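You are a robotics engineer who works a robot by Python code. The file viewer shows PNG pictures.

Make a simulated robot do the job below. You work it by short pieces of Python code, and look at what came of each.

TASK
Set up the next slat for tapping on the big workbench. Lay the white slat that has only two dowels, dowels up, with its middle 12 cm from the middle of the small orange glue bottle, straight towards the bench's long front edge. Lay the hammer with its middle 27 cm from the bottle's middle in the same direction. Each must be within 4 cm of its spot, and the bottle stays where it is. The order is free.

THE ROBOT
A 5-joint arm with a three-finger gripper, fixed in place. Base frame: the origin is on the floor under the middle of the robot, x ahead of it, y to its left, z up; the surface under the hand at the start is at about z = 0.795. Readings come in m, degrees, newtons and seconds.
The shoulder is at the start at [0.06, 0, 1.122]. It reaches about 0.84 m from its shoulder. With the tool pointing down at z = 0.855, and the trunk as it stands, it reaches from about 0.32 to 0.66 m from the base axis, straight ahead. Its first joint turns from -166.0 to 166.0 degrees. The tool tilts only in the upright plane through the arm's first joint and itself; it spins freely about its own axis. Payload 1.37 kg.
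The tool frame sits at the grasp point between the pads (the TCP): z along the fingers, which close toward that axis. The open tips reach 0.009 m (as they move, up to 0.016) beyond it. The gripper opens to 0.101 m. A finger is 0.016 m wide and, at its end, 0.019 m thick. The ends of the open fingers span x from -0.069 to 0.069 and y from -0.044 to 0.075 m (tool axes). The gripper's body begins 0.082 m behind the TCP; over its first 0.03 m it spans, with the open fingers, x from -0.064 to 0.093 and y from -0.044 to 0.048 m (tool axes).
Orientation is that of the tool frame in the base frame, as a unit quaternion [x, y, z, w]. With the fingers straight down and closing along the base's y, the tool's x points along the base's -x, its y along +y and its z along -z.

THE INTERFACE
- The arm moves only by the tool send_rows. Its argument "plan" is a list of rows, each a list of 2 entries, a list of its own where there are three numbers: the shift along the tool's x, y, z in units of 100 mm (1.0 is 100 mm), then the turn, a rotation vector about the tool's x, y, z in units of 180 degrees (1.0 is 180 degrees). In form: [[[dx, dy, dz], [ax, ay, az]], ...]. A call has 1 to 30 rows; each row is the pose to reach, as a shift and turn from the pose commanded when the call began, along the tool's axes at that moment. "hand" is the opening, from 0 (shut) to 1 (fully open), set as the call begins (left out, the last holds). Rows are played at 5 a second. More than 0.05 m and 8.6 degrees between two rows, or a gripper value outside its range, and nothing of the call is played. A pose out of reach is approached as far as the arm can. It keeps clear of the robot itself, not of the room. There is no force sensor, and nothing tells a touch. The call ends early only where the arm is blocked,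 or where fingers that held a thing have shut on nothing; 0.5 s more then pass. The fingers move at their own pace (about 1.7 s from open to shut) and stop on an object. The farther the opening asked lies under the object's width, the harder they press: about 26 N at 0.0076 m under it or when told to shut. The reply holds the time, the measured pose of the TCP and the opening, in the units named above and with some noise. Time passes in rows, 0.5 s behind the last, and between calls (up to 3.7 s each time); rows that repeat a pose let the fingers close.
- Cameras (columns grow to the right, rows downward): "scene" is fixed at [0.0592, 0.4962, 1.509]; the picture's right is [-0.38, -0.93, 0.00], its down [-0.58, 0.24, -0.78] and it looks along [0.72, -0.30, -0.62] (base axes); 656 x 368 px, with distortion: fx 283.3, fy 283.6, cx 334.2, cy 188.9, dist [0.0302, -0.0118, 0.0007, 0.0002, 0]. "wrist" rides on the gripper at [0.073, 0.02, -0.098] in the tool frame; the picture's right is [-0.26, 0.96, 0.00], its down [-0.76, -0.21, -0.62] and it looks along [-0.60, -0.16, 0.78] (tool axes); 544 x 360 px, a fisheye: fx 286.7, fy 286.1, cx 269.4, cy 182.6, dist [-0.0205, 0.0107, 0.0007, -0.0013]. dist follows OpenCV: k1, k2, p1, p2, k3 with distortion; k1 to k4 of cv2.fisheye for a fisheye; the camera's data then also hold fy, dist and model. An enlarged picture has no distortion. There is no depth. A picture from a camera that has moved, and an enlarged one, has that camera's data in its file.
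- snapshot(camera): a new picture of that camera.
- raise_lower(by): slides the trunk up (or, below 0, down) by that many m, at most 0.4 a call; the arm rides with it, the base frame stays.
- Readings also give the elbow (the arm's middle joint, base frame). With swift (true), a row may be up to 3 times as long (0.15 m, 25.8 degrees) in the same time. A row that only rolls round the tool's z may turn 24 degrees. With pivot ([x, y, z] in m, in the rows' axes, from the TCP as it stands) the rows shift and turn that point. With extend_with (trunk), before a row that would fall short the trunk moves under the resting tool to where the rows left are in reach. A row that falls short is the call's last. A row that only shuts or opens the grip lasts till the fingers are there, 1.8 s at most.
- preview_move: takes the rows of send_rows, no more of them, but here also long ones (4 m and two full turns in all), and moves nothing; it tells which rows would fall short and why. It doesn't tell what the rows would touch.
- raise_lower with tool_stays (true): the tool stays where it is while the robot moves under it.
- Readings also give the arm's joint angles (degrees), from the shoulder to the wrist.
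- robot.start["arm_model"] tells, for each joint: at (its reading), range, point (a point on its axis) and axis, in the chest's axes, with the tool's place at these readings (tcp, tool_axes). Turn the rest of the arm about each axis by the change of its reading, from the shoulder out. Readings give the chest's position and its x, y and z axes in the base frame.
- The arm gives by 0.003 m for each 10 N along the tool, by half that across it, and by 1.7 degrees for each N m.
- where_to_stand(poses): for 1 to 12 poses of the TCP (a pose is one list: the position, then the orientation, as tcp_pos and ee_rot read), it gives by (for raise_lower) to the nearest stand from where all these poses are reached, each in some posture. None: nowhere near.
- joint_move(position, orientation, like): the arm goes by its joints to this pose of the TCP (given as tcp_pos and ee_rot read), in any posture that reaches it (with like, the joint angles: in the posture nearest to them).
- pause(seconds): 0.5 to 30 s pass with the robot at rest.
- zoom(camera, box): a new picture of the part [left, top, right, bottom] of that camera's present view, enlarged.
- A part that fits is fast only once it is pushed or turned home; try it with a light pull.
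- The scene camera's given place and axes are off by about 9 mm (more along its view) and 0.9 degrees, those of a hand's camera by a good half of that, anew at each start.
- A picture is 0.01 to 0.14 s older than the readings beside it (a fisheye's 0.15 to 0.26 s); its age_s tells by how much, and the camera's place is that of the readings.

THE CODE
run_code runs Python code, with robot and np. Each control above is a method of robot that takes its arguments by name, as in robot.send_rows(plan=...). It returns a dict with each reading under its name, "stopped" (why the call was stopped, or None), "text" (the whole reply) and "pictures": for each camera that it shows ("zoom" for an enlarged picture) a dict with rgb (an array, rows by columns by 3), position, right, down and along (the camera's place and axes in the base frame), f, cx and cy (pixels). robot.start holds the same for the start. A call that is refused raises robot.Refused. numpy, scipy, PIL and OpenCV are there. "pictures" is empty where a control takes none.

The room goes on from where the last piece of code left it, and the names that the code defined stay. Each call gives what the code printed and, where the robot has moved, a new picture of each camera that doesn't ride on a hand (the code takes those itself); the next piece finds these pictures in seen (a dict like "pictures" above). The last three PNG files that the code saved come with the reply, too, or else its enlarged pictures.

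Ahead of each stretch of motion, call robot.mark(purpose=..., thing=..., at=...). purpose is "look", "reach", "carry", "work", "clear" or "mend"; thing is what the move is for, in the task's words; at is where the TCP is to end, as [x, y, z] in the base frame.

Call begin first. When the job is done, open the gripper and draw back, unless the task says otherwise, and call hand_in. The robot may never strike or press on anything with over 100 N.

Request:
begin()

```text
The code runs in /workdir/runs/start0.
time_s: 0.0
tcp_pos: [0.4509, -0.22, 1.0824]
ee_rot: [0.0, 1.0, 0.0, 0.0]
grip_width: 0.0982
joint angles: [29.4, 29.4, 0.0, 86.1, 0.0, 64.5, -29.4]
elbow: [0.2302, -0.0949, 1.4003]
trunk travel left (down, up): [-0.521, 0.069]
chest position: [-0.0005, -0.0007, 1.1224]
chest axes: [[1.0, -0.0002, 0.0001], [0.0002, 1.0, -0.0001], [-0.0001, 0.0001, 1.0]]
at 0 s; pictures: scene
```

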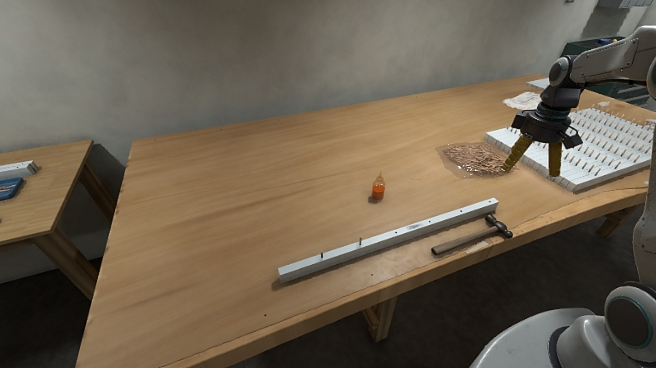

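```python
from PIL import Image
import cv2, json
s=robot.start
for k,v in s.items():
    if k!='pictures': print(k, v)
for k,p in s['pictures'].items():
    print(k,{a:b for a,b in p.items() if a!='rgb'})
z=robot.zoom(camera='scene',box=[250,150,530,310])
print(z['text'])
for k,p in z['pictures'].items():
    print(k,{a:b for a,b in p.items() if a!='rgb'}, p['rgb'].shape)
Image.fromarray(z['pictures']['zoom']['rgb']).save('z0.png')
w=robot.snapshot(camera='wrist')
for k,p in w['pictures'].items():
    print(k,{a:b for a,b in p.items() if a!='rgb'}, p['rgb'].shape)
Image.fromarray(w['pictures']['wrist']['rgb']).save('w0.png')
Image.fromarray(s['pictures']['scene']['rgb']).resize((1312,736),Image.LANCZOS).save('s0.png')
```

```text
stopped None
text time_s: 0.0
tcp_pos: [0.4509, -0.22, 1.0824]
ee_rot: [0.0, 1.0, 0.0, 0.0]
grip_width: 0.0982
joint angles: [29.4, 29.4, 0.0, 86.1, 0.0, 64.5, -29.4]
elbow: [0.2302, -0.0949, 1.4003]
trunk travel left (down, up): [-0.521, 0.069]
chest position: [-0.0005, -0.0007, 1.1224]
chest axes: [[1.0, -0.0002, 0.0001], [0.0002, 1.0, -0.0001], [-0.0001, 0.0001, 1.0]]
time_s 0.0
tcp_pos [0.4509, -0.22, 1.0824]
ee_rot [0.0, 1.0, 0.0, 0.0]
grip_width 0.0982
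joint angles [29.4, 29.4, 0.0, 86.1, 0.0, 64.5, -29.4]
elbow [0.2302, -0.0949, 1.4003]
trunk travel left (down, up) [-0.521, 0.069]
chest position [-0.0005, -0.0007, 1.1224]
chest axes [[1.0, -0.0002, 0.0001], [0.0002, 1.0, -0.0001], [-0.0001, 0.0001, 1.0]]
arm_model {'at': [29.4, 29.38, 0.0, 86.12, 0.0, 64.49, -29.38], 'range': [[-164.0, 164.0], [-84.0, 118.0], [0.0, 0.0], [2.0, 147.0], [0.0, 0.0], [-115.0, 115.0], [-172.0, 172.0]], 'point': [[0.0601, -0.0001, -0.1563], [0.0601, -0.0001, 0.0001], [0.1034, -0.0245, 0.0884], [0.2311, -0.0965, 0.2772], [0.3104, -0.1412, 0.2725], [0.4512, -0.2205, 0.1954], [0.4512, -0.2205, 0.1254]], 'axis': [[-0.0001, 0.0001, -1.0], [0.4908, 0.8713, 0.0001], [0.0, 0.0, 0.0], [0.4908, 0.8713, 0.0001], [0.0, 0.0, 0.0], [0.4908, 0.8713, 0.0001], [0.0, 0.0001, -1.0]], 'slides': [False, False, False, False, False, False, False], 'tcp': [0.4512, -0.2205, -0.0395], 'tool_axes': [[-1.0, 0.0002, 0.0], [0.0002, 1.0, 0.0001], [0.0, 0.0001, -1.0]]}
scene {'position': array([0.0592, 0.4962, 1.509 ]), 'right': array([-0.3799, -0.925 ,  0.    ]), 'down': array([-0.5774,  0.2372, -0.7812]), 'along': array([ 0.7227, -0.2968, -0.6242]), 'f': 283.3, 'cx': 334.2, 'cy': 188.9, 'fy': 283.6, 'dist': array([ 0.0302, -0.0118,  0.0007,  0.0002,  0.    ]), 'model': 'radial', 'age_s': 0.1}
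wrist {'position': array([ 0.3786, -0.2007,  1.1806]), 'right': array([ 2.637e-01,  9.646e-01, -2.000e-04]), 'down': array([ 0.756 , -0.2065,  0.6211]), 'along': array([ 0.5991, -0.1639, -0.7837]), 'f': 286.7, 'cx': 269.4, 'cy': 182.6, 'fy': 286.1, 'dist': array([-0.0205,  0.0107,  0.0007, -0.0013]), 'model': 'fisheye', 'age_s': 0.212}
2.35 times; it has an f, cx and cy of its own
zoom {'position': array([0.0592, 0.4962, 1.509 ]), 'right': array([-0.3799, -0.925 ,  0.    ]), 'down': array([-0.5774,  0.2372, -0.7812]), 'along': array([ 0.7227, -0.2968, -0.6242]), 'f': 665.2, 'cx': 199.4, 'cy': 91.0, 'age_s': 0.1} (373, 656, 3)
wrist {'position': array([ 0.3786, -0.2007,  1.1806]), 'right': array([ 2.637e-01,  9.646e-01, -2.000e-04]), 'down': array([ 0.756 , -0.2065,  0.6211]), 'along': array([ 0.5991, -0.1639, -0.7837]), 'f': 286.7, 'cx': 269.4, 'cy': 182.6, 'fy': 286.1, 'dist': array([-0.0205,  0.0107,  0.0007, -0.0013]), 'model': 'fisheye', 'age_s': 0.212} (360, 544, 3)
at 0 s; pictures: z0.png, w0.png, s0.png
```

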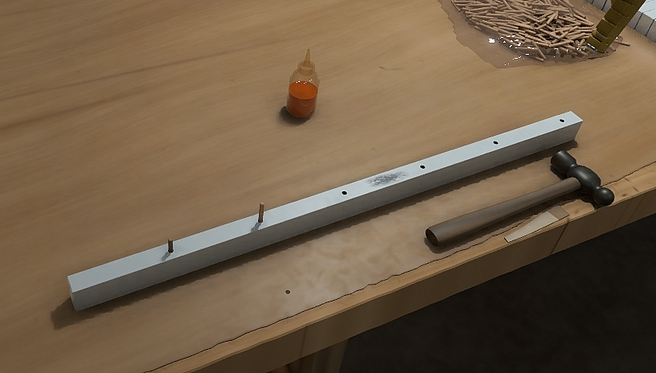

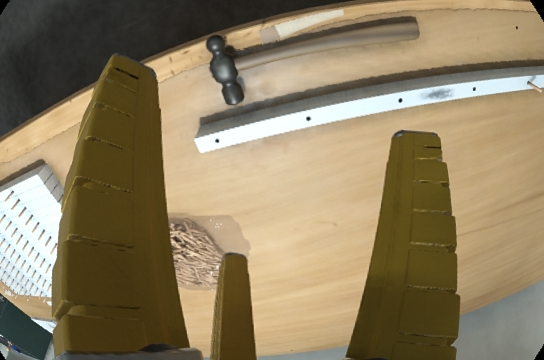

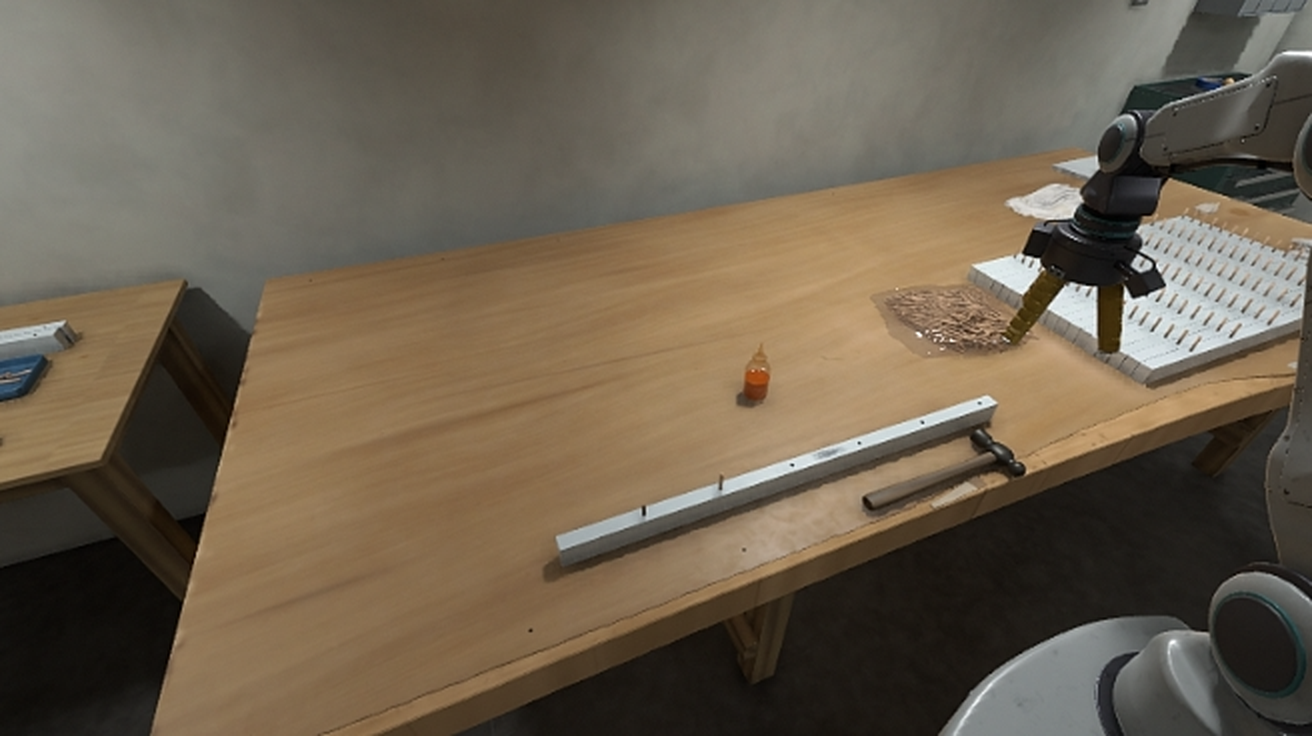

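```python
def ray(p,u,v):
    if 'dist' in p and p.get('model') in('radial','fisheye'):
        K=np.array([[p['f'],0,p['cx']],[0,p.get('fy',p['f']),p['cy']],[0,0,1]])
        pt=np.array([[[u,v]]],float)
        if p['model']=='fisheye': n=cv2.fisheye.undistortPoints(pt,K,np.array(p['dist']))[0,0]
        else: n=cv2.undistortPoints(pt,K,np.array(p['dist']))[0,0]
    else:
        n=np.array([(u-p['cx'])/p['f'],(v-p['cy'])/p.get('fy',p['f'])])
    d=np.array(p['right'])*n[0]+np.array(p['down'])*n[1]+np.array(p['along'])
    return np.array(p['position']),d/np.linalg.norm(d)
def onz(p,u,v,z):
    o,d=ray(p,u,v); return o+d*(z-o[2])/d[2]
def proj(p,X):
    X=np.atleast_2d(X)-np.array(p['position'])
    c=np.stack([X@np.array(p['right']),X@np.array(p['down']),X@np.array(p['along'])],1)
    K=np.array([[p['f'],0,p['cx']],[0,p.get('fy',p['f']),p['cy']],[0,0,1]])
    if p.get('model')=='fisheye':
        return cv2.fisheye.projectPoints(c[None],np.zeros(3),np.zeros(3),K,np.array(p['dist']))[0][0]
    d=np.array(p['dist']) if 'dist' in p else np.zeros(5)
    return cv2.projectPoints(c,np.zeros(3),np.zeros(3),K,d)[0][:,0]
def tri(rs):
    A=np.zeros((3,3));b=np.zeros(3)
    for o,d in rs:
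        M=np.eye(3)-np.outer(d,d);A+=M;b+=M@o
    X=np.linalg.solve(A,b)
    return X,[float(np.linalg.norm(np.cross(X-o,d))) for o,d in rs]
def Z(cam,box,name):
    p=robot.zoom(camera=cam,box=box)['pictures']['zoom']
    Image.fromarray(p['rgb']).save(name); return p
np.set_printoptions(precision=4,suppress=True)
S0=s['pictures']['scene'];W0=w['pictures']['wrist'];Z0=z['pictures']['zoom']
zb=Z('scene',[325,160,435,222],'zb.png')
zh=Z('scene',[420,192,530,264],'zh.png')
zl=Z('scene',[266,228,376,290],'zl.png')
print(zb['rgb'].shape,zh['rgb'].shape,zl['rgb'].shape)
```

```text
(373, 656, 3) (373, 656, 3) (373, 656, 3)
at 0 s; pictures: zb.png, zh.png, zl.png
```

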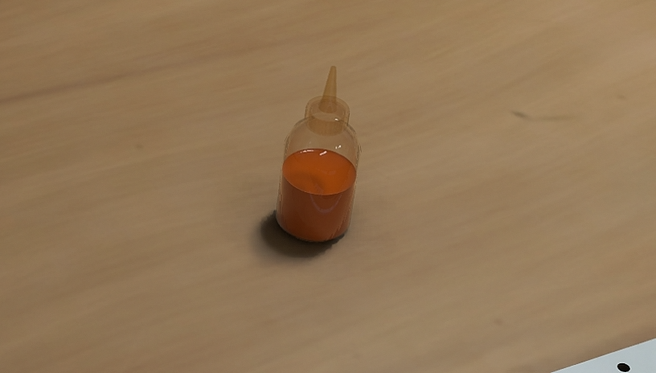

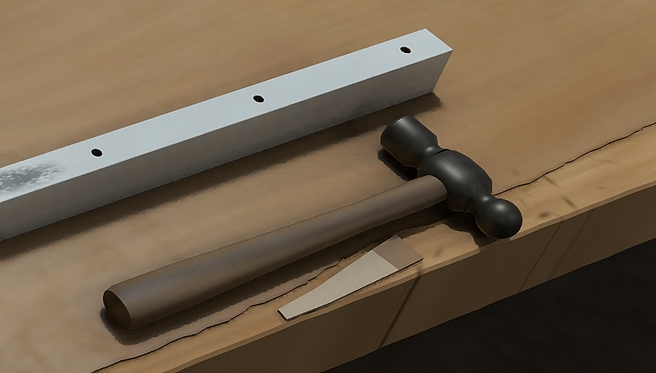

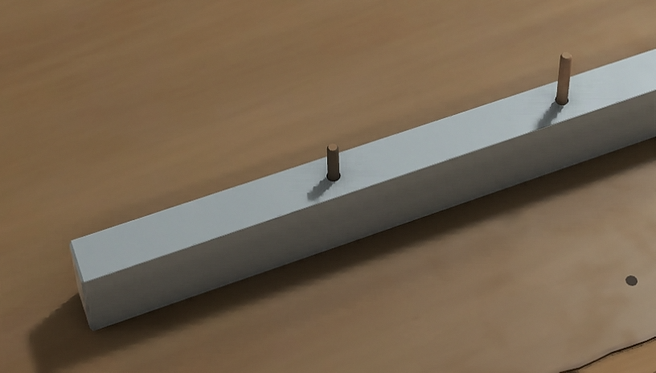

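```python
wh=Z('wrist',[180,0,440,170],'wh.png')
print(wh['rgb'].shape,wh['f'],wh['cx'],wh['cy'])
zt=Z('scene',[0,130,130,260],'zt.png')
zr=Z('scene',[470,70,656,200],'zr.png')
T=0.795
print('bottle base',onz(zb,313,218,T), 'near edge',onz(zb,312,242,T))
print('slat L bottom front',onz(zl,91,330,T),' R bottom front',onz(zh,433,91,T))
for h in (0.03,0.035,0.04,0.045):
    print(h,onz(zl,83,281,T+h),onz(zl,71,240,T+h),onz(zh,453,50,T+h),onz(zh,426,28,T+h))
print('edge',onz(zh,175,372,T),onz(zh,655,181,T),onz(S0,190,367,T),onz(S0,645,186,T))
print('hammer butt',onz(zh,117,307,T+.014),'neck',onz(zh,440,188,T+.015),'face',onz(zh,398,132,T+.015),'ball',onz(zh,501,219,T+.015))
```

```text
(544, 544, 3) 450.2 171.7 481.4
bottle base [0.7792 0.0182 0.795 ] near edge [0.7584 0.0305 0.795 ]
slat L bottom front [0.5464 0.4591 0.795 ]  R bottom front [ 0.5489 -0.3437  0.795 ]
0.03 [0.5529 0.4578 0.825 ] [0.5775 0.4576 0.825 ] [ 0.555  -0.3548  0.825 ] [ 0.5804 -0.3559  0.825 ]
0.035 [0.5493 0.458  0.83  ] [0.5738 0.4578 0.83  ] [ 0.5514 -0.3485  0.83  ] [ 0.5766 -0.3497  0.83  ]
0.04 [0.5457 0.4583 0.835 ] [0.57   0.4581 0.835 ] [ 0.5478 -0.3423  0.835 ] [ 0.5728 -0.3435  0.835 ]
0.045 [0.5421 0.4586 0.84  ] [0.5662 0.4584 0.84  ] [ 0.5442 -0.3361  0.84  ] [ 0.569  -0.3372  0.84  ]
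edge [ 0.4236 -0.0149  0.795 ] [ 0.4263 -0.411   0.795 ] [0.4179 0.6986 0.795 ] [ 0.4306 -1.0048  0.795 ]
hammer butt [ 0.4674 -0.0038  0.809 ] neck [ 0.467  -0.2577  0.81  ] face [ 0.5168 -0.2722  0.81  ] ball [ 0.432  -0.2722  0.81  ]
at 0 s; pictures: wh.png, zt.png, zr.png
```

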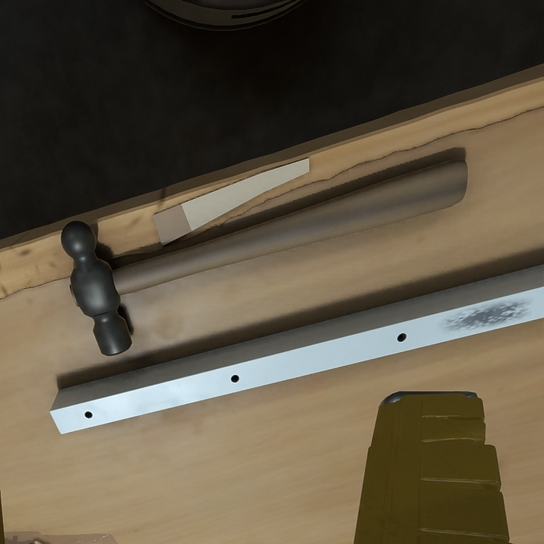

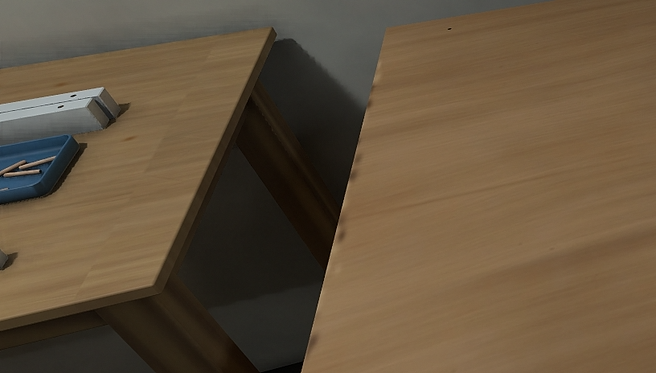

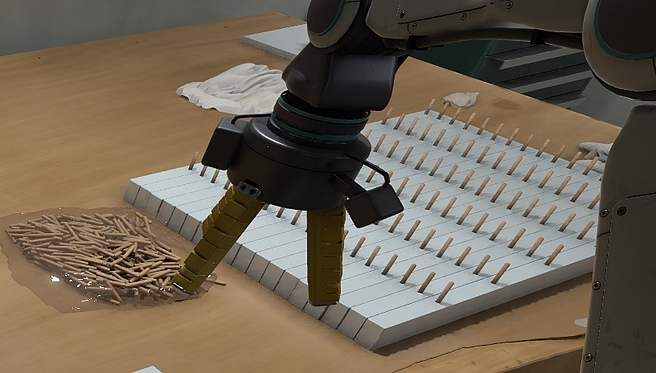

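```python
pairs={'h1':((405,49.5),(88.5,414.5)),'h2':((258,99),(235,378.5)),'h3':((97,152.5),(402,337.5)),'cfront':((453,50),(50,411)),'cfar':((426,28),(62,433)),'ball':((501,219),(78,238)),'tape1':((278,310),(309,174)),'tape2':((287,320),(309,159)),'tape3':((422,259),(155,214)),'tape4':((397,236),(164,245))}
for k,(a,b) in pairs.items():
    X,e=tri([ray(zh,*a),ray(wh,*b)]);print(k,X,np.round(e,4), onz(zh,*a,0.835 if k[0] in 'hc' else .795),onz(wh,*b,0.835 if k[0] in 'hc' else .795))
print('edge',onz(wh,0,240,T),onz(wh,543,68,T),onz(wh,0,249,T),onz(wh,543,78,T))
print('hammer', onz(wh,467,183,.809),onz(wh,117,280,.81),onz(wh,116,350,.81),onz(wh,75,221,.81))
print(robot.where_to_stand(poses=[[0.56,0.055,0.82,0.7071,0.7071,0,0],[0.66,0.02,0.82,0.7071,0.7071,0,0],[0.66,0.02,0.95,0.7071,0.7071,0,0],[0.465,-0.2,0.81,0.7071,0.7071,0,0]])['text'])
```

```text
h1 [ 0.5646 -0.3278  0.821 ] [0.0057 0.0057] [ 0.5608 -0.312   0.835 ] [ 0.5514 -0.3236  0.835 ]
h2 [ 0.5623 -0.1924  0.8241] [0.0047 0.0047] [ 0.5598 -0.1825  0.835 ] [ 0.5516 -0.1936  0.835 ]
h3 [ 0.5599 -0.0571  0.8276] [0.004 0.004] [ 0.5593 -0.052   0.835 ] [ 0.5518 -0.0615  0.835 ]
cfront [ 0.5521 -0.3603  0.8203] [0.0057 0.0057] [ 0.5478 -0.3423  0.835 ] [ 0.5393 -0.3547  0.835 ]
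cfar [ 0.5764 -0.3593  0.8214] [0.0057 0.0057] [ 0.5728 -0.3435  0.835 ] [ 0.5629 -0.3538  0.835 ]
ball [ 0.4303 -0.2835  0.8022] [0.0065 0.0065] [ 0.44   -0.2887  0.795 ] [ 0.4253 -0.2879  0.795 ]
tape1 [ 0.4362 -0.1105  0.7868] [0.0046 0.0046] [ 0.4365 -0.1028  0.795 ] [ 0.4307 -0.1141  0.795 ]
tape2 [ 0.4274 -0.1098  0.7874] [0.0049 0.0049] [ 0.4285 -0.1024  0.795 ] [ 0.422  -0.1134  0.795 ]
tape3 [ 0.4321 -0.2246  0.7874] [0.0061 0.0061] [ 0.4339 -0.2152  0.795 ] [ 0.4255 -0.2265  0.795 ]
tape4 [ 0.4536 -0.2243  0.7872] [0.0052 0.0052] [ 0.4545 -0.2153  0.795 ] [ 0.4473 -0.2257  0.795 ]
edge [ 0.4108 -0.3461  0.795 ] [0.4134 0.0332 0.795 ] [ 0.4164 -0.3492  0.795 ] [0.4186 0.0342 0.795 ]
hammer [ 0.4628 -0.0124  0.809 ] [ 0.4585 -0.2666  0.81  ] [ 0.5114 -0.2863  0.81  ] [ 0.4127 -0.2823  0.81  ]
by: None
at 0 s; pictures: scene
```

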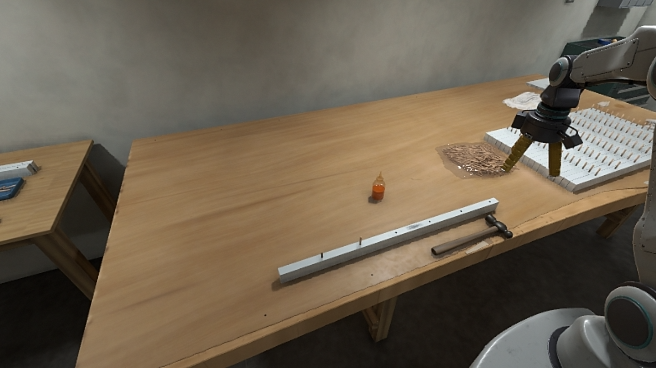

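```python
from scipy.spatial.transform import Rotation as R, Slerp
from scipy.interpolate import CubicSpline, PchipInterpolator
print('bag',[onz(zr,u,v,T) for u,v in [(62,312),(0,250),(150,305),(207,292),(225,284)]])
print('stack',onz(zr,372,351,T),onz(zr,124,202,T))
bb=onz(zb,313,218,T)
o,d=ray(zb,334,66); t=((bb-o)[:2]@d[:2])/(d[:2]@d[:2]); print('bottle tip',o+t*d)
cmd={'p':np.array([0.4509,-0.22,1.0824]),'R':R.from_quat([0,1,0,0])}
def Rdown(roll): return R.from_quat([0,1,0,0])*R.from_euler('z',roll,degrees=True)
def rows_of(P,Rs):
    Ri=cmd['R'].inv()
    return [[(Ri.apply(p-cmd['p'])*10).tolist(),((Ri*r).as_rotvec()/np.pi).tolist()] for p,r in zip(P,Rs)]
def ease(n):
    t=np.arange(1,n+1)/n; return 3*t**2-2*t**3
def bez(pts,u):
    from math import comb
    pts=np.array(pts,float);k=len(pts)-1
    return sum(comb(k,i)*((1-u)**(k-i)*u**i)[:,None]*pts[i] for i in range(k+1))
def path(ctrl,Rend,n):
    pts=[cmd['p']]+[np.array(c,float) for c in ctrl]
    uu=np.linspace(0,1,400);C=bez(pts,uu);L=np.r_[0,np.cumsum(np.linalg.norm(np.diff(C,axis=0),axis=1))]
    e=ease(n);u=np.interp(e*L[-1],L,uu) if L[-1]>1e-9 else e
    P=bez(pts,u);sl=Slerp([0,1],R.concatenate([cmd['R'],Rend]))
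    return P,[sl(x) for x in np.clip(e,0,1)]
def go(P,Rs,hand=None,**kw):
    a=dict(plan=rows_of(P,Rs),**kw)
    if hand is not None:a['hand']=hand
    r=robot.send_rows(**a)
    cmd['p']=np.array(P[-1]);cmd['R']=Rs[-1]
    print(r['text']);print('stopped',r['stopped'])
    return r
Rg=Rdown(90);print(Rg.as_matrix(),Rg.as_quat())
PP=[np.array(p) for p in [[0.548,0.052,0.94],[0.548,0.052,0.816],[0.56,0.05,0.85],[0.646,0.012,0.85],[0.646,0.012,0.816],[0.646,0.012,0.89],[0.455,-0.22,0.9],[0.455,-0.22,0.814],[0.5,-0.05,0.85],[0.5,-0.05,0.814]]]
print(robot.preview_move(plan=rows_of(PP,[Rg]*len(PP)))['text'])
```

```text
bag [array([ 0.7452, -0.3647,  0.795 ]), array([ 0.9165, -0.3902,  0.795 ]), array([ 0.7096, -0.4969,  0.795 ]), array([ 0.7022, -0.6022,  0.795 ]), array([ 0.7074, -0.6452,  0.795 ])]
stack [ 0.5125 -0.6952  0.795 ] [ 0.9618 -0.6955  0.795 ]
bottle tip [0.7785 0.0172 0.9161]
[[-0.  1.  0.]
 [ 1.  0.  0.]
 [ 0.  0. -1.]] [0.7071 0.7071 0.     0.    ]
every row is in reach
at 0 s; pictures: scene
```

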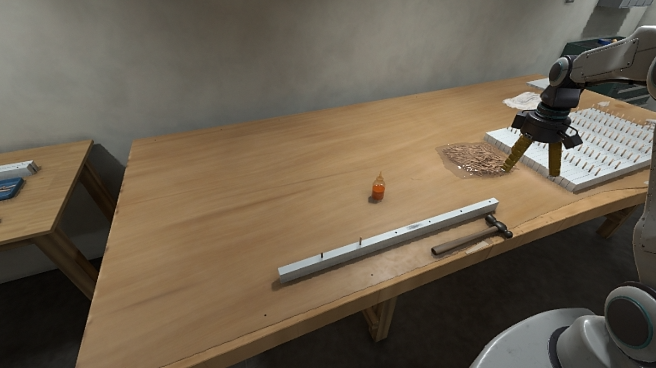

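```python
robot.mark(purpose='reach',thing='white slat with two dowels',at=[0.548,0.052,0.816])
P,Rs=path([[0.53,0.02,1.04],[0.548,0.052,0.93]],Rg,17)
r1=go(P,Rs,hand=1.0)
W1=robot.snapshot(camera='wrist')['pictures']['wrist']
Image.fromarray(W1['rgb']).resize((1088,720),Image.LANCZOS).save('w1.png')
print({a:b for a,b in W1.items() if a!='rgb'})
```

```text
time_s: 4.5
tcp_pos: [0.5472, 0.0514, 0.932]
ee_rot: [0.706, 0.708, 0.0, 0.0]
grip_width: 0.0982
joint angles: [-5.9, 48.0, 0.0, 85.3, 0.0, 46.6, 95.8]
elbow: [0.3329, 0.0273, 1.3211]
joints allow a turn about the tool's z of: [70.0, -260.0]
trunk travel left (down, up): [-0.521, 0.069]
chest position: [0.0006, 0.0011, 1.1226]
chest axes: [[1.0, 0.0, -0.0003], [0.0, 1.0, -0.0008], [0.0003, 0.0008, 1.0]]
stopped None
{'position': array([0.5671, 0.1243, 1.0296]), 'right': array([ 0.9654, -0.2607, -0.0003]), 'down': array([-0.204 , -0.7562,  0.6218]), 'along': array([-0.1624, -0.6002, -0.7832]), 'f': 286.7, 'cx': 269.4, 'cy': 182.6, 'fy': 286.1, 'dist': array([-0.0205,  0.0107,  0.0007, -0.0013]), 'model': 'fisheye', 'age_s': 0.2}
at 5 s; pictures: scene, w1.png
```

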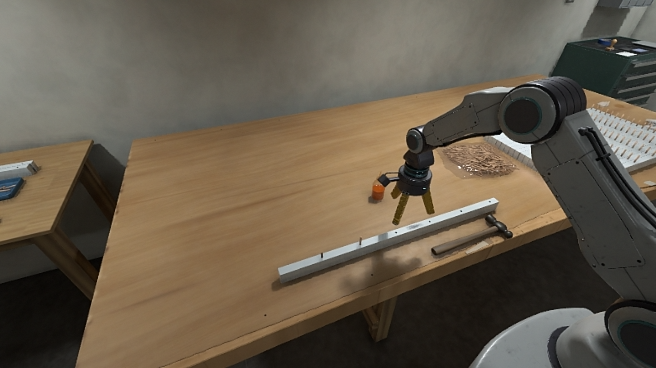

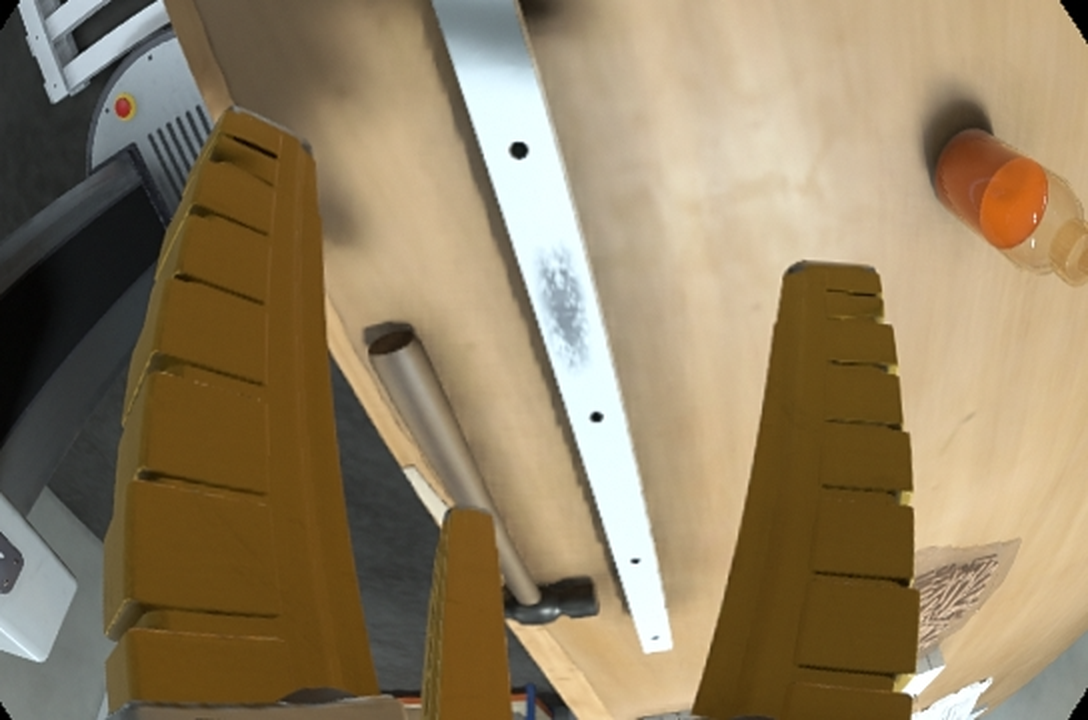

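```python
w1b=Z('wrist',[430,35,544,150],'w1b.png')
w1s=Z('wrist',[170,140,370,340],'w1s.png')
zg=Z('scene',[355,170,465,250],'zg.png')
for p in (w1b,w1s,zg):print(p['rgb'].shape,p['f'],p['cx'],p['cy'],p['position'],p['along'])
```

```text
(544, 544, 3) 497.6 -316.0 535.5 [0.5671 0.1243 1.0296] [-0.1624 -0.6002 -0.7832]
(544, 544, 3) 660.3 270.0 109.0 [0.5671 0.1243 1.0296] [-0.1624 -0.6002 -0.7832]
(373, 656, 3) 1324.9 -24.6 88.1 [0.0592 0.4962 1.509 ] [ 0.7227 -0.2968 -0.6242]
at 5 s; pictures: w1b.png, w1s.png, zg.png
```

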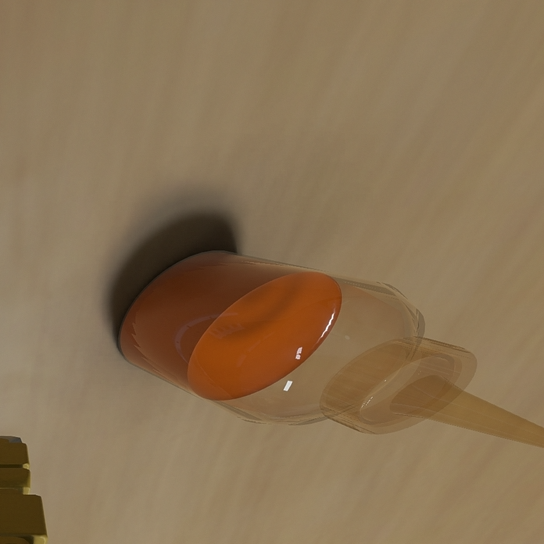

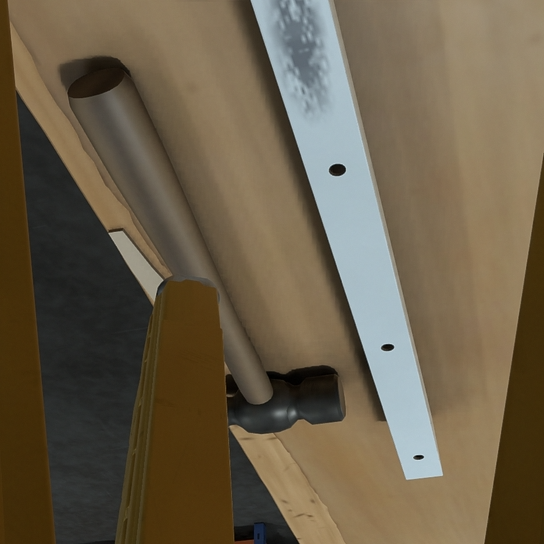

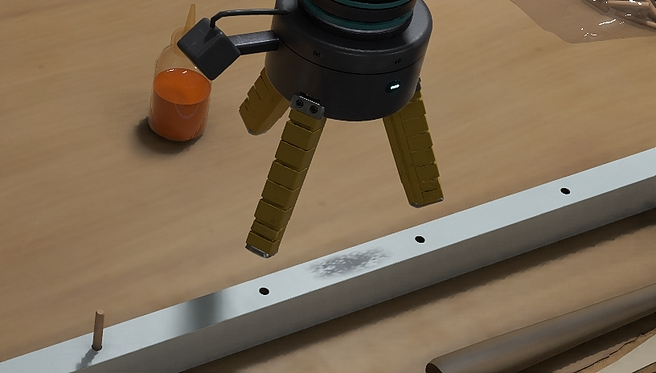

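```python
from scipy.optimize import least_squares
def corr(p,e):
    A=np.stack([p['right'],p['down'],p['along']],1)
    q=dict(p);q['position']=np.array(p['position'])+A@e[:3]
    B=A@R.from_rotvec(e[3:]).as_matrix()
    q['right'],q['down'],q['along']=B.T
    return q
obs={ # name: list of (camtype,pic,uv,sigma)
'h1':[('s',zh,(405,49.5)),('w',wh,(88.5,414.5)),('w',w1s,(418.5,457))],
'h2':[('s',zh,(258,99)),('w',wh,(235,378.5)),('w',w1s,(387.5,347.5)),('s',zg,(565,191))],
'h3':[('s',zh,(97,152.5)),('w',wh,(402,337.5)),('w',w1s,(337,169.5)),('s',zg,(420,239.5))],
'h4':[('s',zg,(264,291)),('w',W1,(259.2,74.8))],
'cfront':[('s',zh,(453,50)),('w',wh,(50,411)),('w',w1s,(406,479))],
'cfar':[('s',zh,(426,28)),('w',wh,(62,433)),('w',w1s,(443,476))],
'tape1':[('s',zh,(278,310)),('w',wh,(309,174)),('w',w1s,(123,231))],
'tape2':[('s',zh,(287,320)),('w',wh,(309,159)),('w',w1s,(108,233))],
'tape3':[('s',zh,(422,259)),('w',wh,(155,214))],
'tape4':[('s',zh,(397,236)),('w',wh,(164,245))],
'glue':[('s',zb,(319,172)),('w',w1b,(264,336))],
'butt':[('s',zh,(116,309)),('w',w1s,(97,83))],
}
names=list(obs)
def fit(obs,Tprior=0.795):
    names=list(obs)
    X0=np.concatenate([tri([ray(p,*uv) for c,p,uv in obs[n]])[0] for n in names])
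    def res(x):
        e={'s':x[:6],'w':x[6:12]};r=list(x[:6]/np.array([.005,.005,.008,.009,.009,.009]))+list(x[6:12]/np.array([.003,.003,.004,.005,.005,.005]))
        for i,n in enumerate(names):
            X=x[12+3*i:15+3*i]
            for c,p,uv in obs[n]:
                o,d=ray(corr(p,e[c]),*uv);v=(X-o)/np.linalg.norm(X-o)
                r+=list((v-d)/0.0015)
        zs=np.array([x[14+3*names.index(n)] for n in ('h1','h2','h3','h4','cfront','cfar')]);r+=list((zs-zs.mean())/.0005)
        return np.array(r)
    f=least_squares(res,np.r_[np.zeros(12),X0])
    print('cost',f.cost,'es',f.x[:6],'ew',f.x[6:12])
    C=np.linalg.inv(f.jac.T@f.jac);sd=np.sqrt(np.diag(C))
    pts={n:f.x[12+3*i:15+3*i] for i,n in enumerate(names)}
    for i,n in enumerate(names):print(n,pts[n],sd[12+3*i:15+3*i])
    return f.x[:6],f.x[6:12],pts
es,ew,pts=fit(obs)
H=pts['h3'][2]
cs=lambda p:corr(p,es);cw=lambda p:corr(p,ew)
print('L top',onz(cs(zl),83,281,H),onz(cs(zl),71,240,H))
for TT in (0.79,0.795,0.80):
    print(TT,'L bot',onz(cs(zl),91,330,TT),'R bot',onz(cs(zh),433,91,TT),onz(cw(wh),58,391,TT),'bottle',onz(cs(zb),313,218,TT),onz(cw(w1b),183,310,TT))
print('edge',onz(cs(zh),175,372,T),onz(cs(zh),655,181,T),onz(cs(S0),190,367,T),onz(cs(S0),645,186,T))
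print('slat edges',[onz(cw(W1),u/2,v/2,H) for u,v in [(433,0),(513,0),(484,160),(559,160),(550,360),(609,360)]])
```

```text
cost 5.300036024077603 es [ 0.0043 -0.0007  0.0037 -0.0031  0.0087 -0.0005] ew [ 0.0033 -0.0003 -0.0006  0.003   0.0024 -0.    ]
h1 [ 0.5494 -0.3177  0.8384] [0.0013 0.0015 0.0039]
h2 [ 0.5495 -0.1892  0.8385] [0.001  0.001  0.0039]
h3 [ 0.5494 -0.0585  0.8385] [0.001  0.0007 0.0039]
h4 [0.5492 0.0706 0.8385] [0.0012 0.0011 0.0039]
cfront [ 0.5374 -0.3484  0.8383] [0.0014 0.0017 0.0039]
cfar [ 0.5611 -0.3478  0.8385] [0.0014 0.0017 0.0039]
tape1 [ 0.429  -0.1103  0.7991] [0.0016 0.0011 0.0039]
tape2 [ 0.4206 -0.1097  0.799 ] [0.0017 0.0011 0.0039]
tape3 [ 0.4246 -0.2218  0.7985] [0.0017 0.0014 0.0047]
tape4 [ 0.4458 -0.221   0.7992] [0.0017 0.0013 0.0047]
glue [0.7499 0.0218 0.8533] [0.0186 0.0108 0.0189]
butt [ 0.4601 -0.0125  0.809 ] [0.0017 0.0014 0.0041]
L top [0.538  0.4475 0.8385] [0.5619 0.4472 0.8385]
0.79 L bot [0.5445 0.4476 0.79  ] R bot [ 0.5441 -0.3603  0.79  ] [ 0.5417 -0.3533  0.79  ] bottle [0.7755 0.0041 0.79  ] [0.7738 0.0079 0.79  ]
0.795 L bot [0.5412 0.4479 0.795 ] R bot [ 0.5407 -0.3543  0.795 ] [ 0.5396 -0.3513  0.795 ] bottle [0.7705 0.0075 0.795 ] [0.7695 0.0103 0.795 ]
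0.8 L bot [0.5378 0.4482 0.8   ] R bot [ 0.5373 -0.3484  0.8   ] [ 0.5375 -0.3493  0.8   ] bottle [0.7655 0.0109 0.8   ] [0.7653 0.0127 0.8   ]
edge [ 0.4173 -0.0245  0.795 ] [ 0.4182 -0.4219  0.795 ] [0.4148 0.6867 0.795 ] [ 0.4199 -1.0213  0.795 ]
slat edges [array([0.5375, 0.1292, 0.8385]), array([0.5617, 0.1214, 0.8385]), array([0.5368, 0.0702, 0.8385]), array([0.5616, 0.0633, 0.8385]), array([ 0.5369, -0.0204,  0.8385]), array([ 0.5611, -0.0269,  0.8385])]
at 5 s; pictures: none, as the robot has not moved
```

```python
robot.mark(purpose='reach',thing='white slat with two dowels',at=[0.543,0.050,0.819])
P,Rs=path([[0.543,0.0505,0.89],[0.543,0.0505,0.819]],Rg,7)
r2=go(P,Rs)
W2=robot.snapshot(camera='wrist')['pictures']['wrist']
Image.fromarray(W2['rgb']).resize((1088,720),Image.LANCZOS).save('w2.png')
if r2['stopped'] is None:
    r3=go([cmd['p']],[Rg],hand=0.0)
    W3=robot.snapshot(camera='wrist')['pictures']['wrist']
    Image.fromarray(W3['rgb']).resize((1088,720),Image.LANCZOS).save('w3.png')
    z3=Z('scene',[250,150,530,310],'z3.png')
```

```text
time_s: 6.4
tcp_pos: [0.5429, 0.0495, 0.8206]
ee_rot: [0.706, 0.708, -0.001, 0.0]
grip_width: 0.0982
joint angles: [-5.7, 60.6, 0.0, 86.2, 0.0, 33.2, 95.5]
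elbow: [0.3682, 0.0304, 1.2565]
joints allow a turn about the tool's z of: [70.0, -260.0]
trunk travel left (down, up): [-0.521, 0.069]
chest position: [0.0007, 0.0012, 1.1226]
chest axes: [[1.0, 0.0, -0.0004], [0.0, 1.0, -0.0009], [0.0004, 0.0009, 1.0]]
stopped None
time_s: 8.1
tcp_pos: [0.5423, 0.0483, 0.8222]
ee_rot: [0.706, 0.708, 0.0, 0.0]
grip_width: 0.0286
joint angles: [-5.6, 60.5, 0.0, 86.4, 0.0, 33.1, 95.5]
elbow: [0.3713, 0.0329, 1.2578]
joints allow a turn about the tool's z of: [70.0, -260.0]
trunk travel left (down, up): [-0.521, 0.069]
chest position: [0.0006, 0.0011, 1.1227]
chest axes: [[1.0, 0.0, -0.0002], [0.0, 1.0, -0.0008], [0.0002, 0.0008, 1.0]]
stopped None
at 8 s; pictures: scene, w2.png, w3.png, z3.png
```

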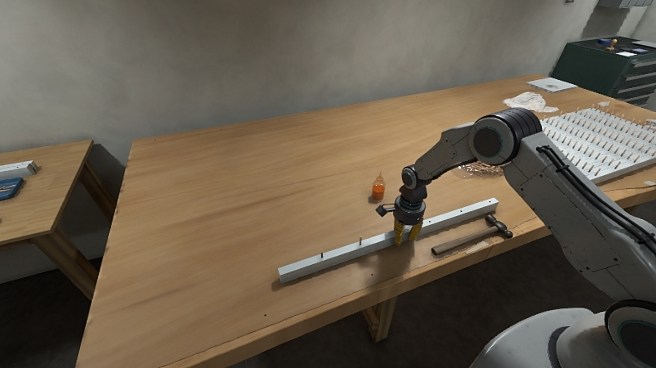

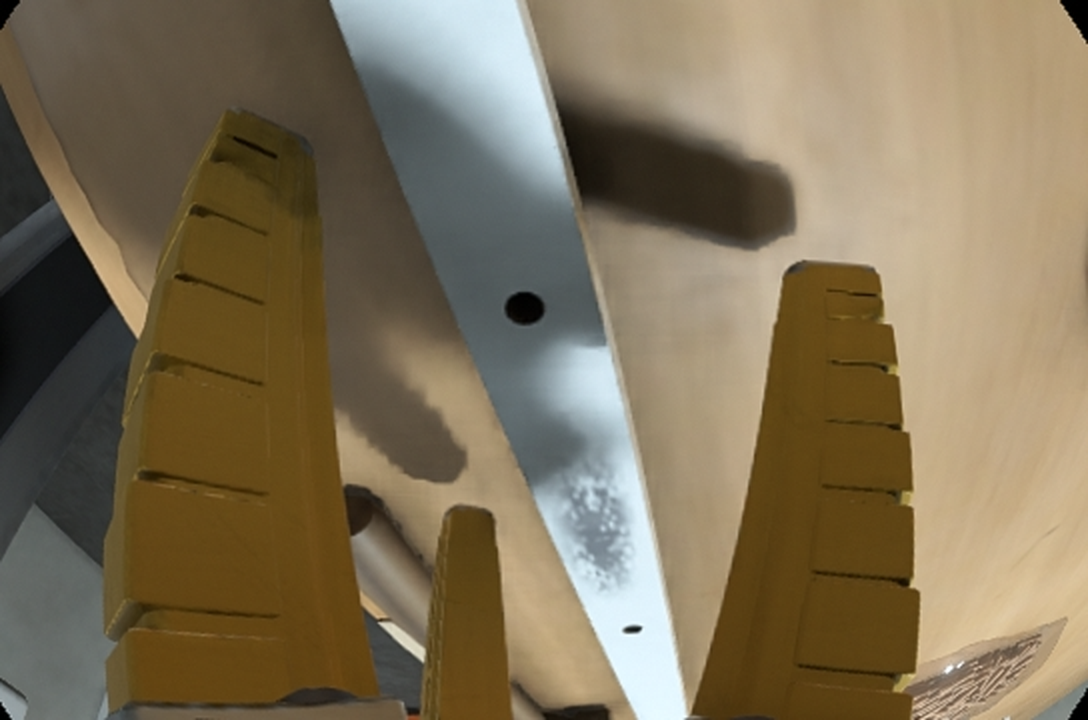

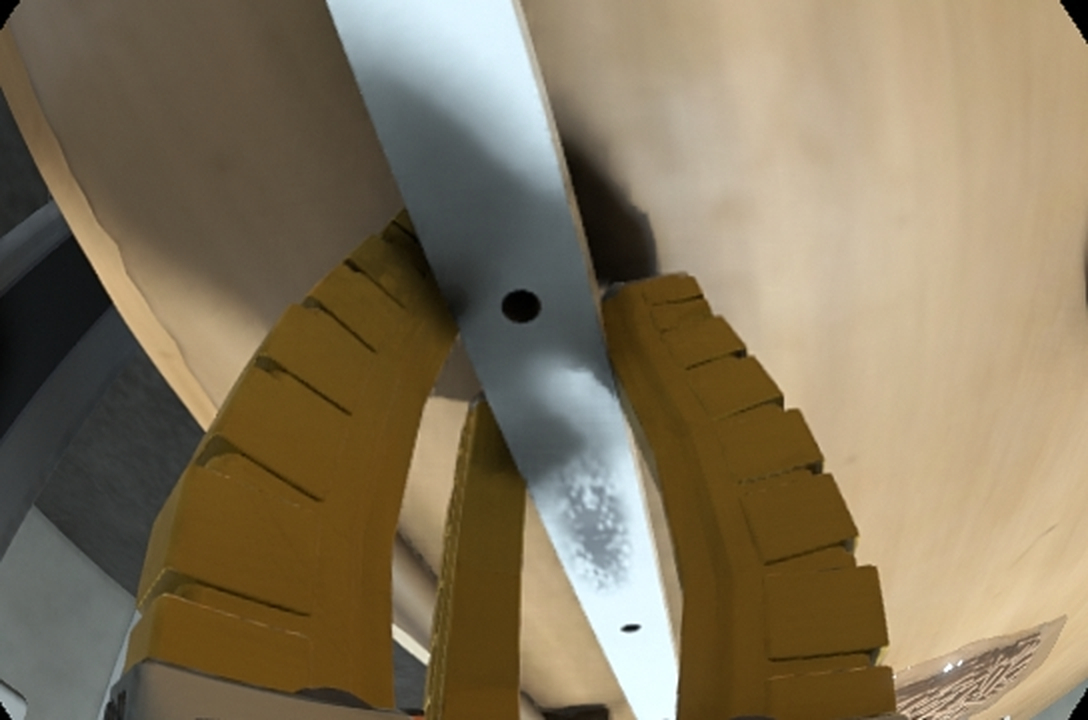

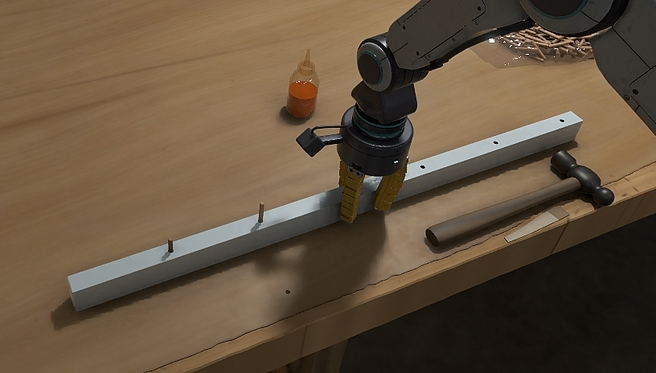

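```python
obs['h4'].append(('w',W2,(262.0,153.8)));obs['h3'].append(('w',W2,(316.0,314.3)))
es,ew,pts=fit(obs)
H=pts['h3'][2]
print('L top',onz(cs(zl),83,281,H),onz(cs(zl),71,240,H))
for TT in (0.793,0.795,0.797):
    print(TT,'L bot',onz(cs(zl),91,330,TT),'R bot',onz(cs(zh),433,91,TT),onz(cw(wh),58,391,TT),'bottle',onz(cs(zb),313,218,TT),onz(cw(w1b),183,310,TT))
```

```text
cost 8.21639414483108 es [ 0.0025  0.0007 -0.0057 -0.0045  0.0076  0.0009] ew [ 0.0017 -0.0017 -0.0016  0.0073  0.0008 -0.0007]
h1 [ 0.5476 -0.3205  0.8337] [0.001  0.0009 0.0034]
h2 [ 0.5477 -0.1906  0.834 ] [0.0007 0.0007 0.0034]
h3 [ 0.5477 -0.0586  0.8338] [0.0006 0.0006 0.0033]
h4 [0.5476 0.0723 0.8339] [0.001  0.0009 0.0033]
cfront [ 0.5354 -0.3515  0.8336] [0.0011 0.001  0.0034]
cfar [ 0.5595 -0.3509  0.8338] [0.0011 0.001  0.0034]
tape1 [ 0.4256 -0.1106  0.7945] [0.0008 0.001  0.0034]
tape2 [ 0.4171 -0.11    0.7945] [0.0009 0.0011 0.0034]
tape3 [ 0.4213 -0.2235  0.7936] [0.001  0.0012 0.0042]
tape4 [ 0.4428 -0.2227  0.7942] [0.001  0.0011 0.0043]
glue [0.7511 0.0232 0.8501] [0.0183 0.0106 0.0187]
butt [ 0.4571 -0.0115  0.805 ] [0.0011 0.0013 0.0038]
L top [0.5372 0.4532 0.8338] [0.5614 0.4529 0.8338]
0.793 L bot [0.5382 0.4539 0.793 ] R bot [ 0.5366 -0.3535  0.793 ] [ 0.5362 -0.3532  0.793 ] bottle [0.7685 0.0103 0.793 ] [0.7693 0.0128 0.793 ]
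0.795 L bot [0.5368 0.454  0.795 ] R bot [ 0.5352 -0.3511  0.795 ] [ 0.5354 -0.3524  0.795 ] bottle [0.7665 0.0117 0.795 ] [0.7676 0.0137 0.795 ]
0.797 L bot [0.5355 0.4541 0.797 ] R bot [ 0.5339 -0.3488  0.797 ] [ 0.5346 -0.3516  0.797 ] bottle [0.7645 0.013  0.797 ] [0.7659 0.0147 0.797 ]
at 8 s; pictures: none, as the robot has not moved
```

```python
tgt=[0.643,0.0115,0.819]
robot.mark(purpose='carry',thing='white slat with two dowels',at=tgt)
P,Rs=path([[0.543,0.0505,0.85],[0.543,0.0505,0.87],[0.643,0.0115,0.87],[0.643,0.0115,0.85],tgt],Rg,14)
pv=robot.preview_move(plan=rows_of(P,Rs))['text'];print(pv)
if 'every row' in pv:
    r4=go(P,Rs)
    W4=robot.snapshot(camera='wrist')['pictures']['wrist']
    Image.fromarray(W4['rgb']).resize((1088,720),Image.LANCZOS).save('w4.png')
    z4=Z('scene',[250,150,530,310],'z4.png')
```

```text
every row is in reach
time_s: 11.1
tcp_pos: [0.6439, 0.0101, 0.8236]
ee_rot: [0.706, 0.708, -0.001, -0.001]
grip_width: 0.0286
joint angles: [-1.0, 78.0, 0.0, 41.9, 0.0, 60.2, 90.9]
elbow: [0.3998, 0.0066, 1.1582]
joints allow a turn about the tool's z of: [80.0, -260.0]
trunk travel left (down, up): [-0.521, 0.069]
chest position: [0.001, 0.001, 1.1227]
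chest axes: [[1.0, 0.0, -0.0006], [0.0, 1.0, -0.0007], [0.0006, 0.0007, 1.0]]
stopped None
at 11 s; pictures: scene, w4.png, z4.png
```

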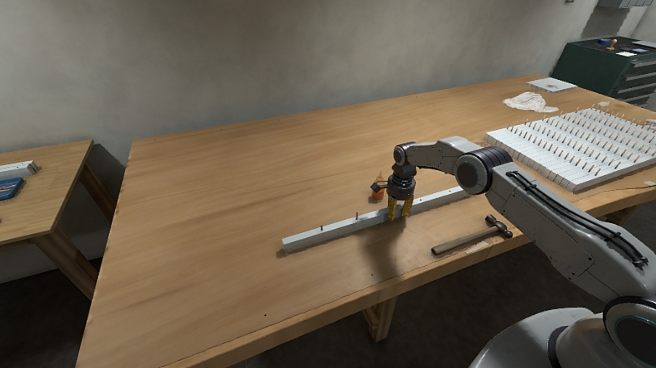

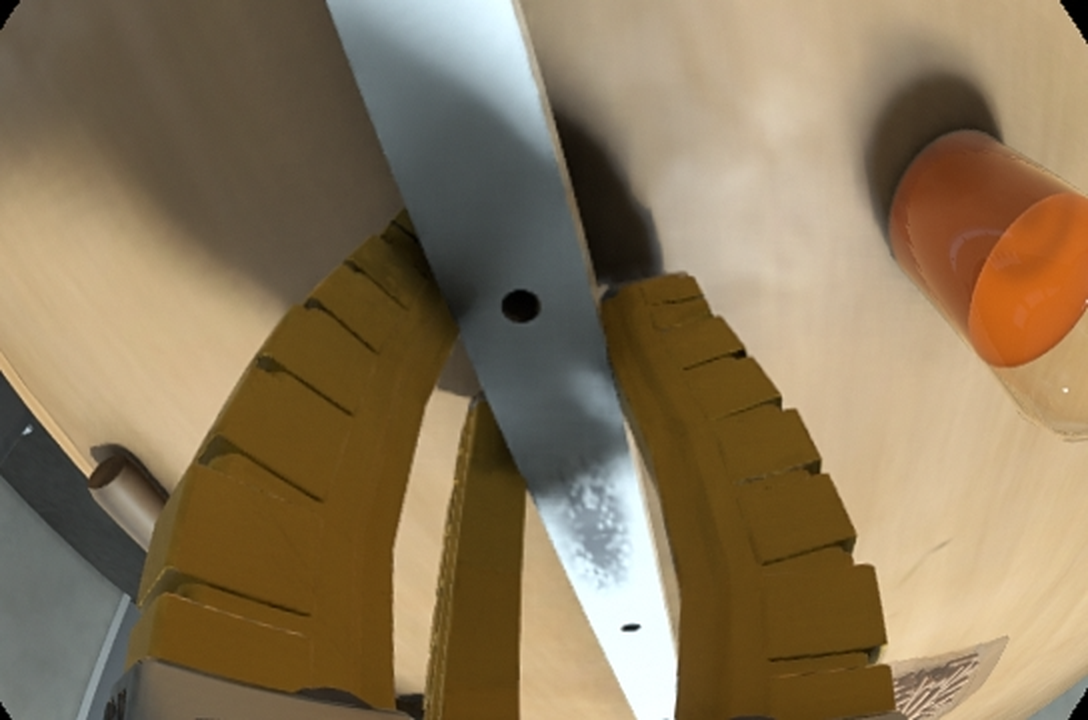

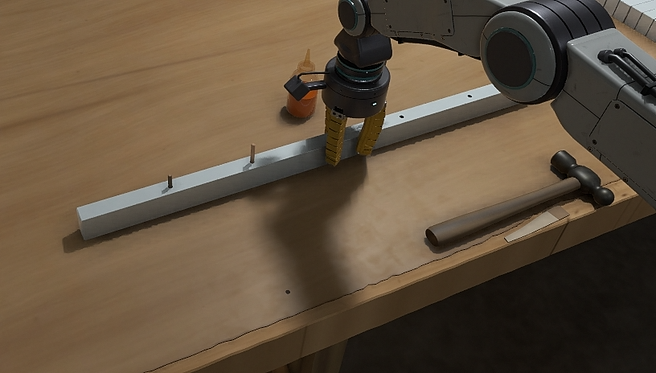

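```python
T=0.794
print('slat L top',onz(cs(z4),82,220,H),onz(cs(z4),77,206,H),'bot',onz(cs(z4),85,240,T))
for zz in (0.806,0.809):
    print(zz)
    for n,uv in dict(butt1=(466,162),butt2=(462,203),n1=(113,268),n2=(120,293),m1=(200,246),m2=(205,270),k1=(300,213),k2=(308,245),face=(117,354),ball=(76,221),headtop=(71,287),headin=(119,297),headin2=(110,266),ballin=(96,238),facein=(131,340)).items():
        print('  ',n,onz(cw(wh),*uv,zz))
print('ball',tri([ray(cs(zh),501,219),ray(cw(wh),78,238)]))
print('neck top',tri([ray(cs(zh),437,179),ray(cw(w1s),259,404)]))
print('butt',pts['butt'])
Image.fromarray(wh['rgb'][190:380,40:330]).resize((1160,760),Image.LANCZOS).save('c.png')
```

```text
slat L top [0.6392 0.4144 0.8338] [0.6652 0.4143 0.8338] bot [0.6383 0.4148 0.794 ]
0.806
   butt1 [ 0.446 -0.01   0.806]
   butt2 [ 0.4707 -0.0097  0.806 ]
   n1 [ 0.4459 -0.2642  0.806 ]
   n2 [ 0.4647 -0.2651  0.806 ]
   m1 [ 0.4486 -0.196   0.806 ]
   m2 [ 0.4659 -0.1961  0.806 ]
   k1 [ 0.4467 -0.1216  0.806 ]
   k2 [ 0.4692 -0.1178  0.806 ]
   face [ 0.5118 -0.2843  0.806 ]
   ball [ 0.4089 -0.2794  0.806 ]
   headtop [ 0.4503 -0.3009  0.806 ]
   headin [ 0.4674 -0.2669  0.806 ]
   headin2 [ 0.4439 -0.2659  0.806 ]
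   ballin [ 0.4231 -0.2694  0.806 ]
   facein [ 0.5033 -0.2687  0.806 ]
0.809
   butt1 [ 0.4454 -0.0115  0.809 ]
   butt2 [ 0.47   -0.0112  0.809 ]
   n1 [ 0.4453 -0.2637  0.809 ]
   n2 [ 0.464  -0.2645  0.809 ]
   m1 [ 0.448 -0.196  0.809]
   m2 [ 0.4652 -0.1961  0.809 ]
   k1 [ 0.4461 -0.1223  0.809 ]
   k2 [ 0.4685 -0.1185  0.809 ]
   face [ 0.5107 -0.2836  0.809 ]
   ball [ 0.4087 -0.2788  0.809 ]
   headtop [ 0.4497 -0.3001  0.809 ]
   headin [ 0.4667 -0.2663  0.809 ]
   headin2 [ 0.4434 -0.2654  0.809 ]
   ballin [ 0.4227 -0.2688  0.809 ]
   facein [ 0.5023 -0.2681  0.809 ]
ball (array([ 0.4197, -0.2817,  0.8079]), [0.00034538649263876256, 0.00034538649263885033])
neck top (array([ 0.4574, -0.263 ,  0.8156]), [7.279935253156636e-05, 7.279935253154059e-05])
butt [ 0.4571 -0.0115  0.805 ]
at 11 s; pictures: c.png
```

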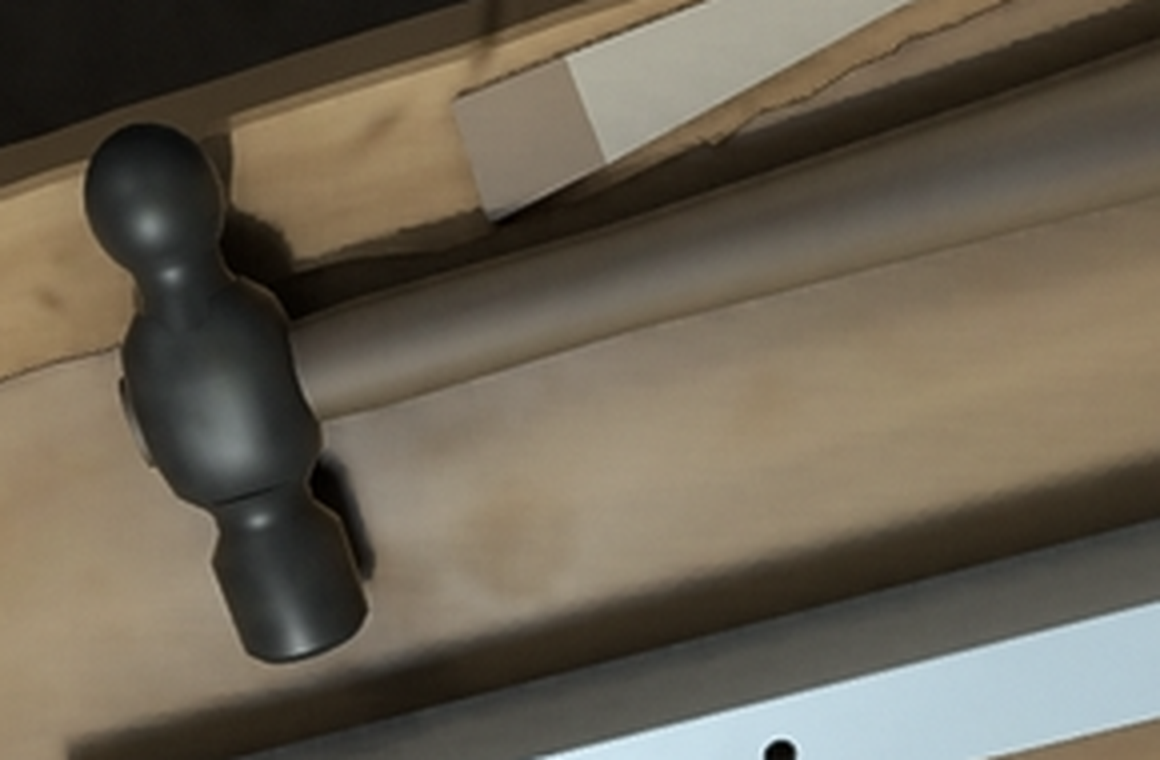

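```python
robot.mark(purpose='clear',thing='white slat with two dowels',at=[0.641,0.0115,0.88])
p0=np.array([0.643,0.0115,0.818])
P=[p0]*4+[p0+np.array([-0.002,0,0.062])*e for e in ease(5)]
r5=go(P,[Rg]*len(P),hand=0.66)
if r5['stopped'] is None:
    robot.mark(purpose='reach',thing='hammer',at=[0.452,-0.21,0.813])
    P,Rs=path([[0.62,-0.01,0.91],[0.47,-0.19,0.92],[0.450,-0.207,0.87]],Rg,12)
    r6=go(P,Rs)
    W6=robot.snapshot(camera='wrist')['pictures']['wrist']
    Image.fromarray(W6['rgb']).resize((1088,720),Image.LANCZOS).save('w6.png')
    z6=Z('scene',[250,150,530,310],'z6.png')
```

```text
time_s: 14.2
tcp_pos: [0.6409, 0.0119, 0.8811]
ee_rot: [0.706, 0.708, -0.001, -0.001]
grip_width: 0.0651
joint angles: [-1.0, 70.1, 0.0, 46.6, 0.0, 63.3, 90.9]
elbow: [0.391, 0.0073, 1.2069]
joints allow a turn about the tool's z of: [80.0, -260.0]
trunk travel left (down, up): [-0.521, 0.069]
chest position: [0.001, 0.001, 1.1226]
chest axes: [[1.0, 0.0, -0.0006], [0.0, 1.0, -0.0007], [0.0006, 0.0007, 1.0]]
stopped None
time_s: 17.5
tcp_pos: [0.4518, -0.2078, 0.8702]
ee_rot: [0.706, 0.708, 0.0, 0.0]
grip_width: 0.0651
joint angles: [27.9, 49.6, 0.0, 99.8, 0.0, 30.6, 62.0]
elbow: [0.308, -0.1341, 1.3158]
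joints allow a turn about the tool's z of: [110.0, -230.0]
trunk travel left (down, up): [-0.521, 0.069]
chest position: [0.0004, 0.0005, 1.1223]
chest axes: [[1.0, 0.0, -0.0001], [0.0, 1.0, -0.0001], [0.0001, 0.0001, 1.0]]
stopped None
at 18 s; pictures: scene, w6.png, z6.png
```

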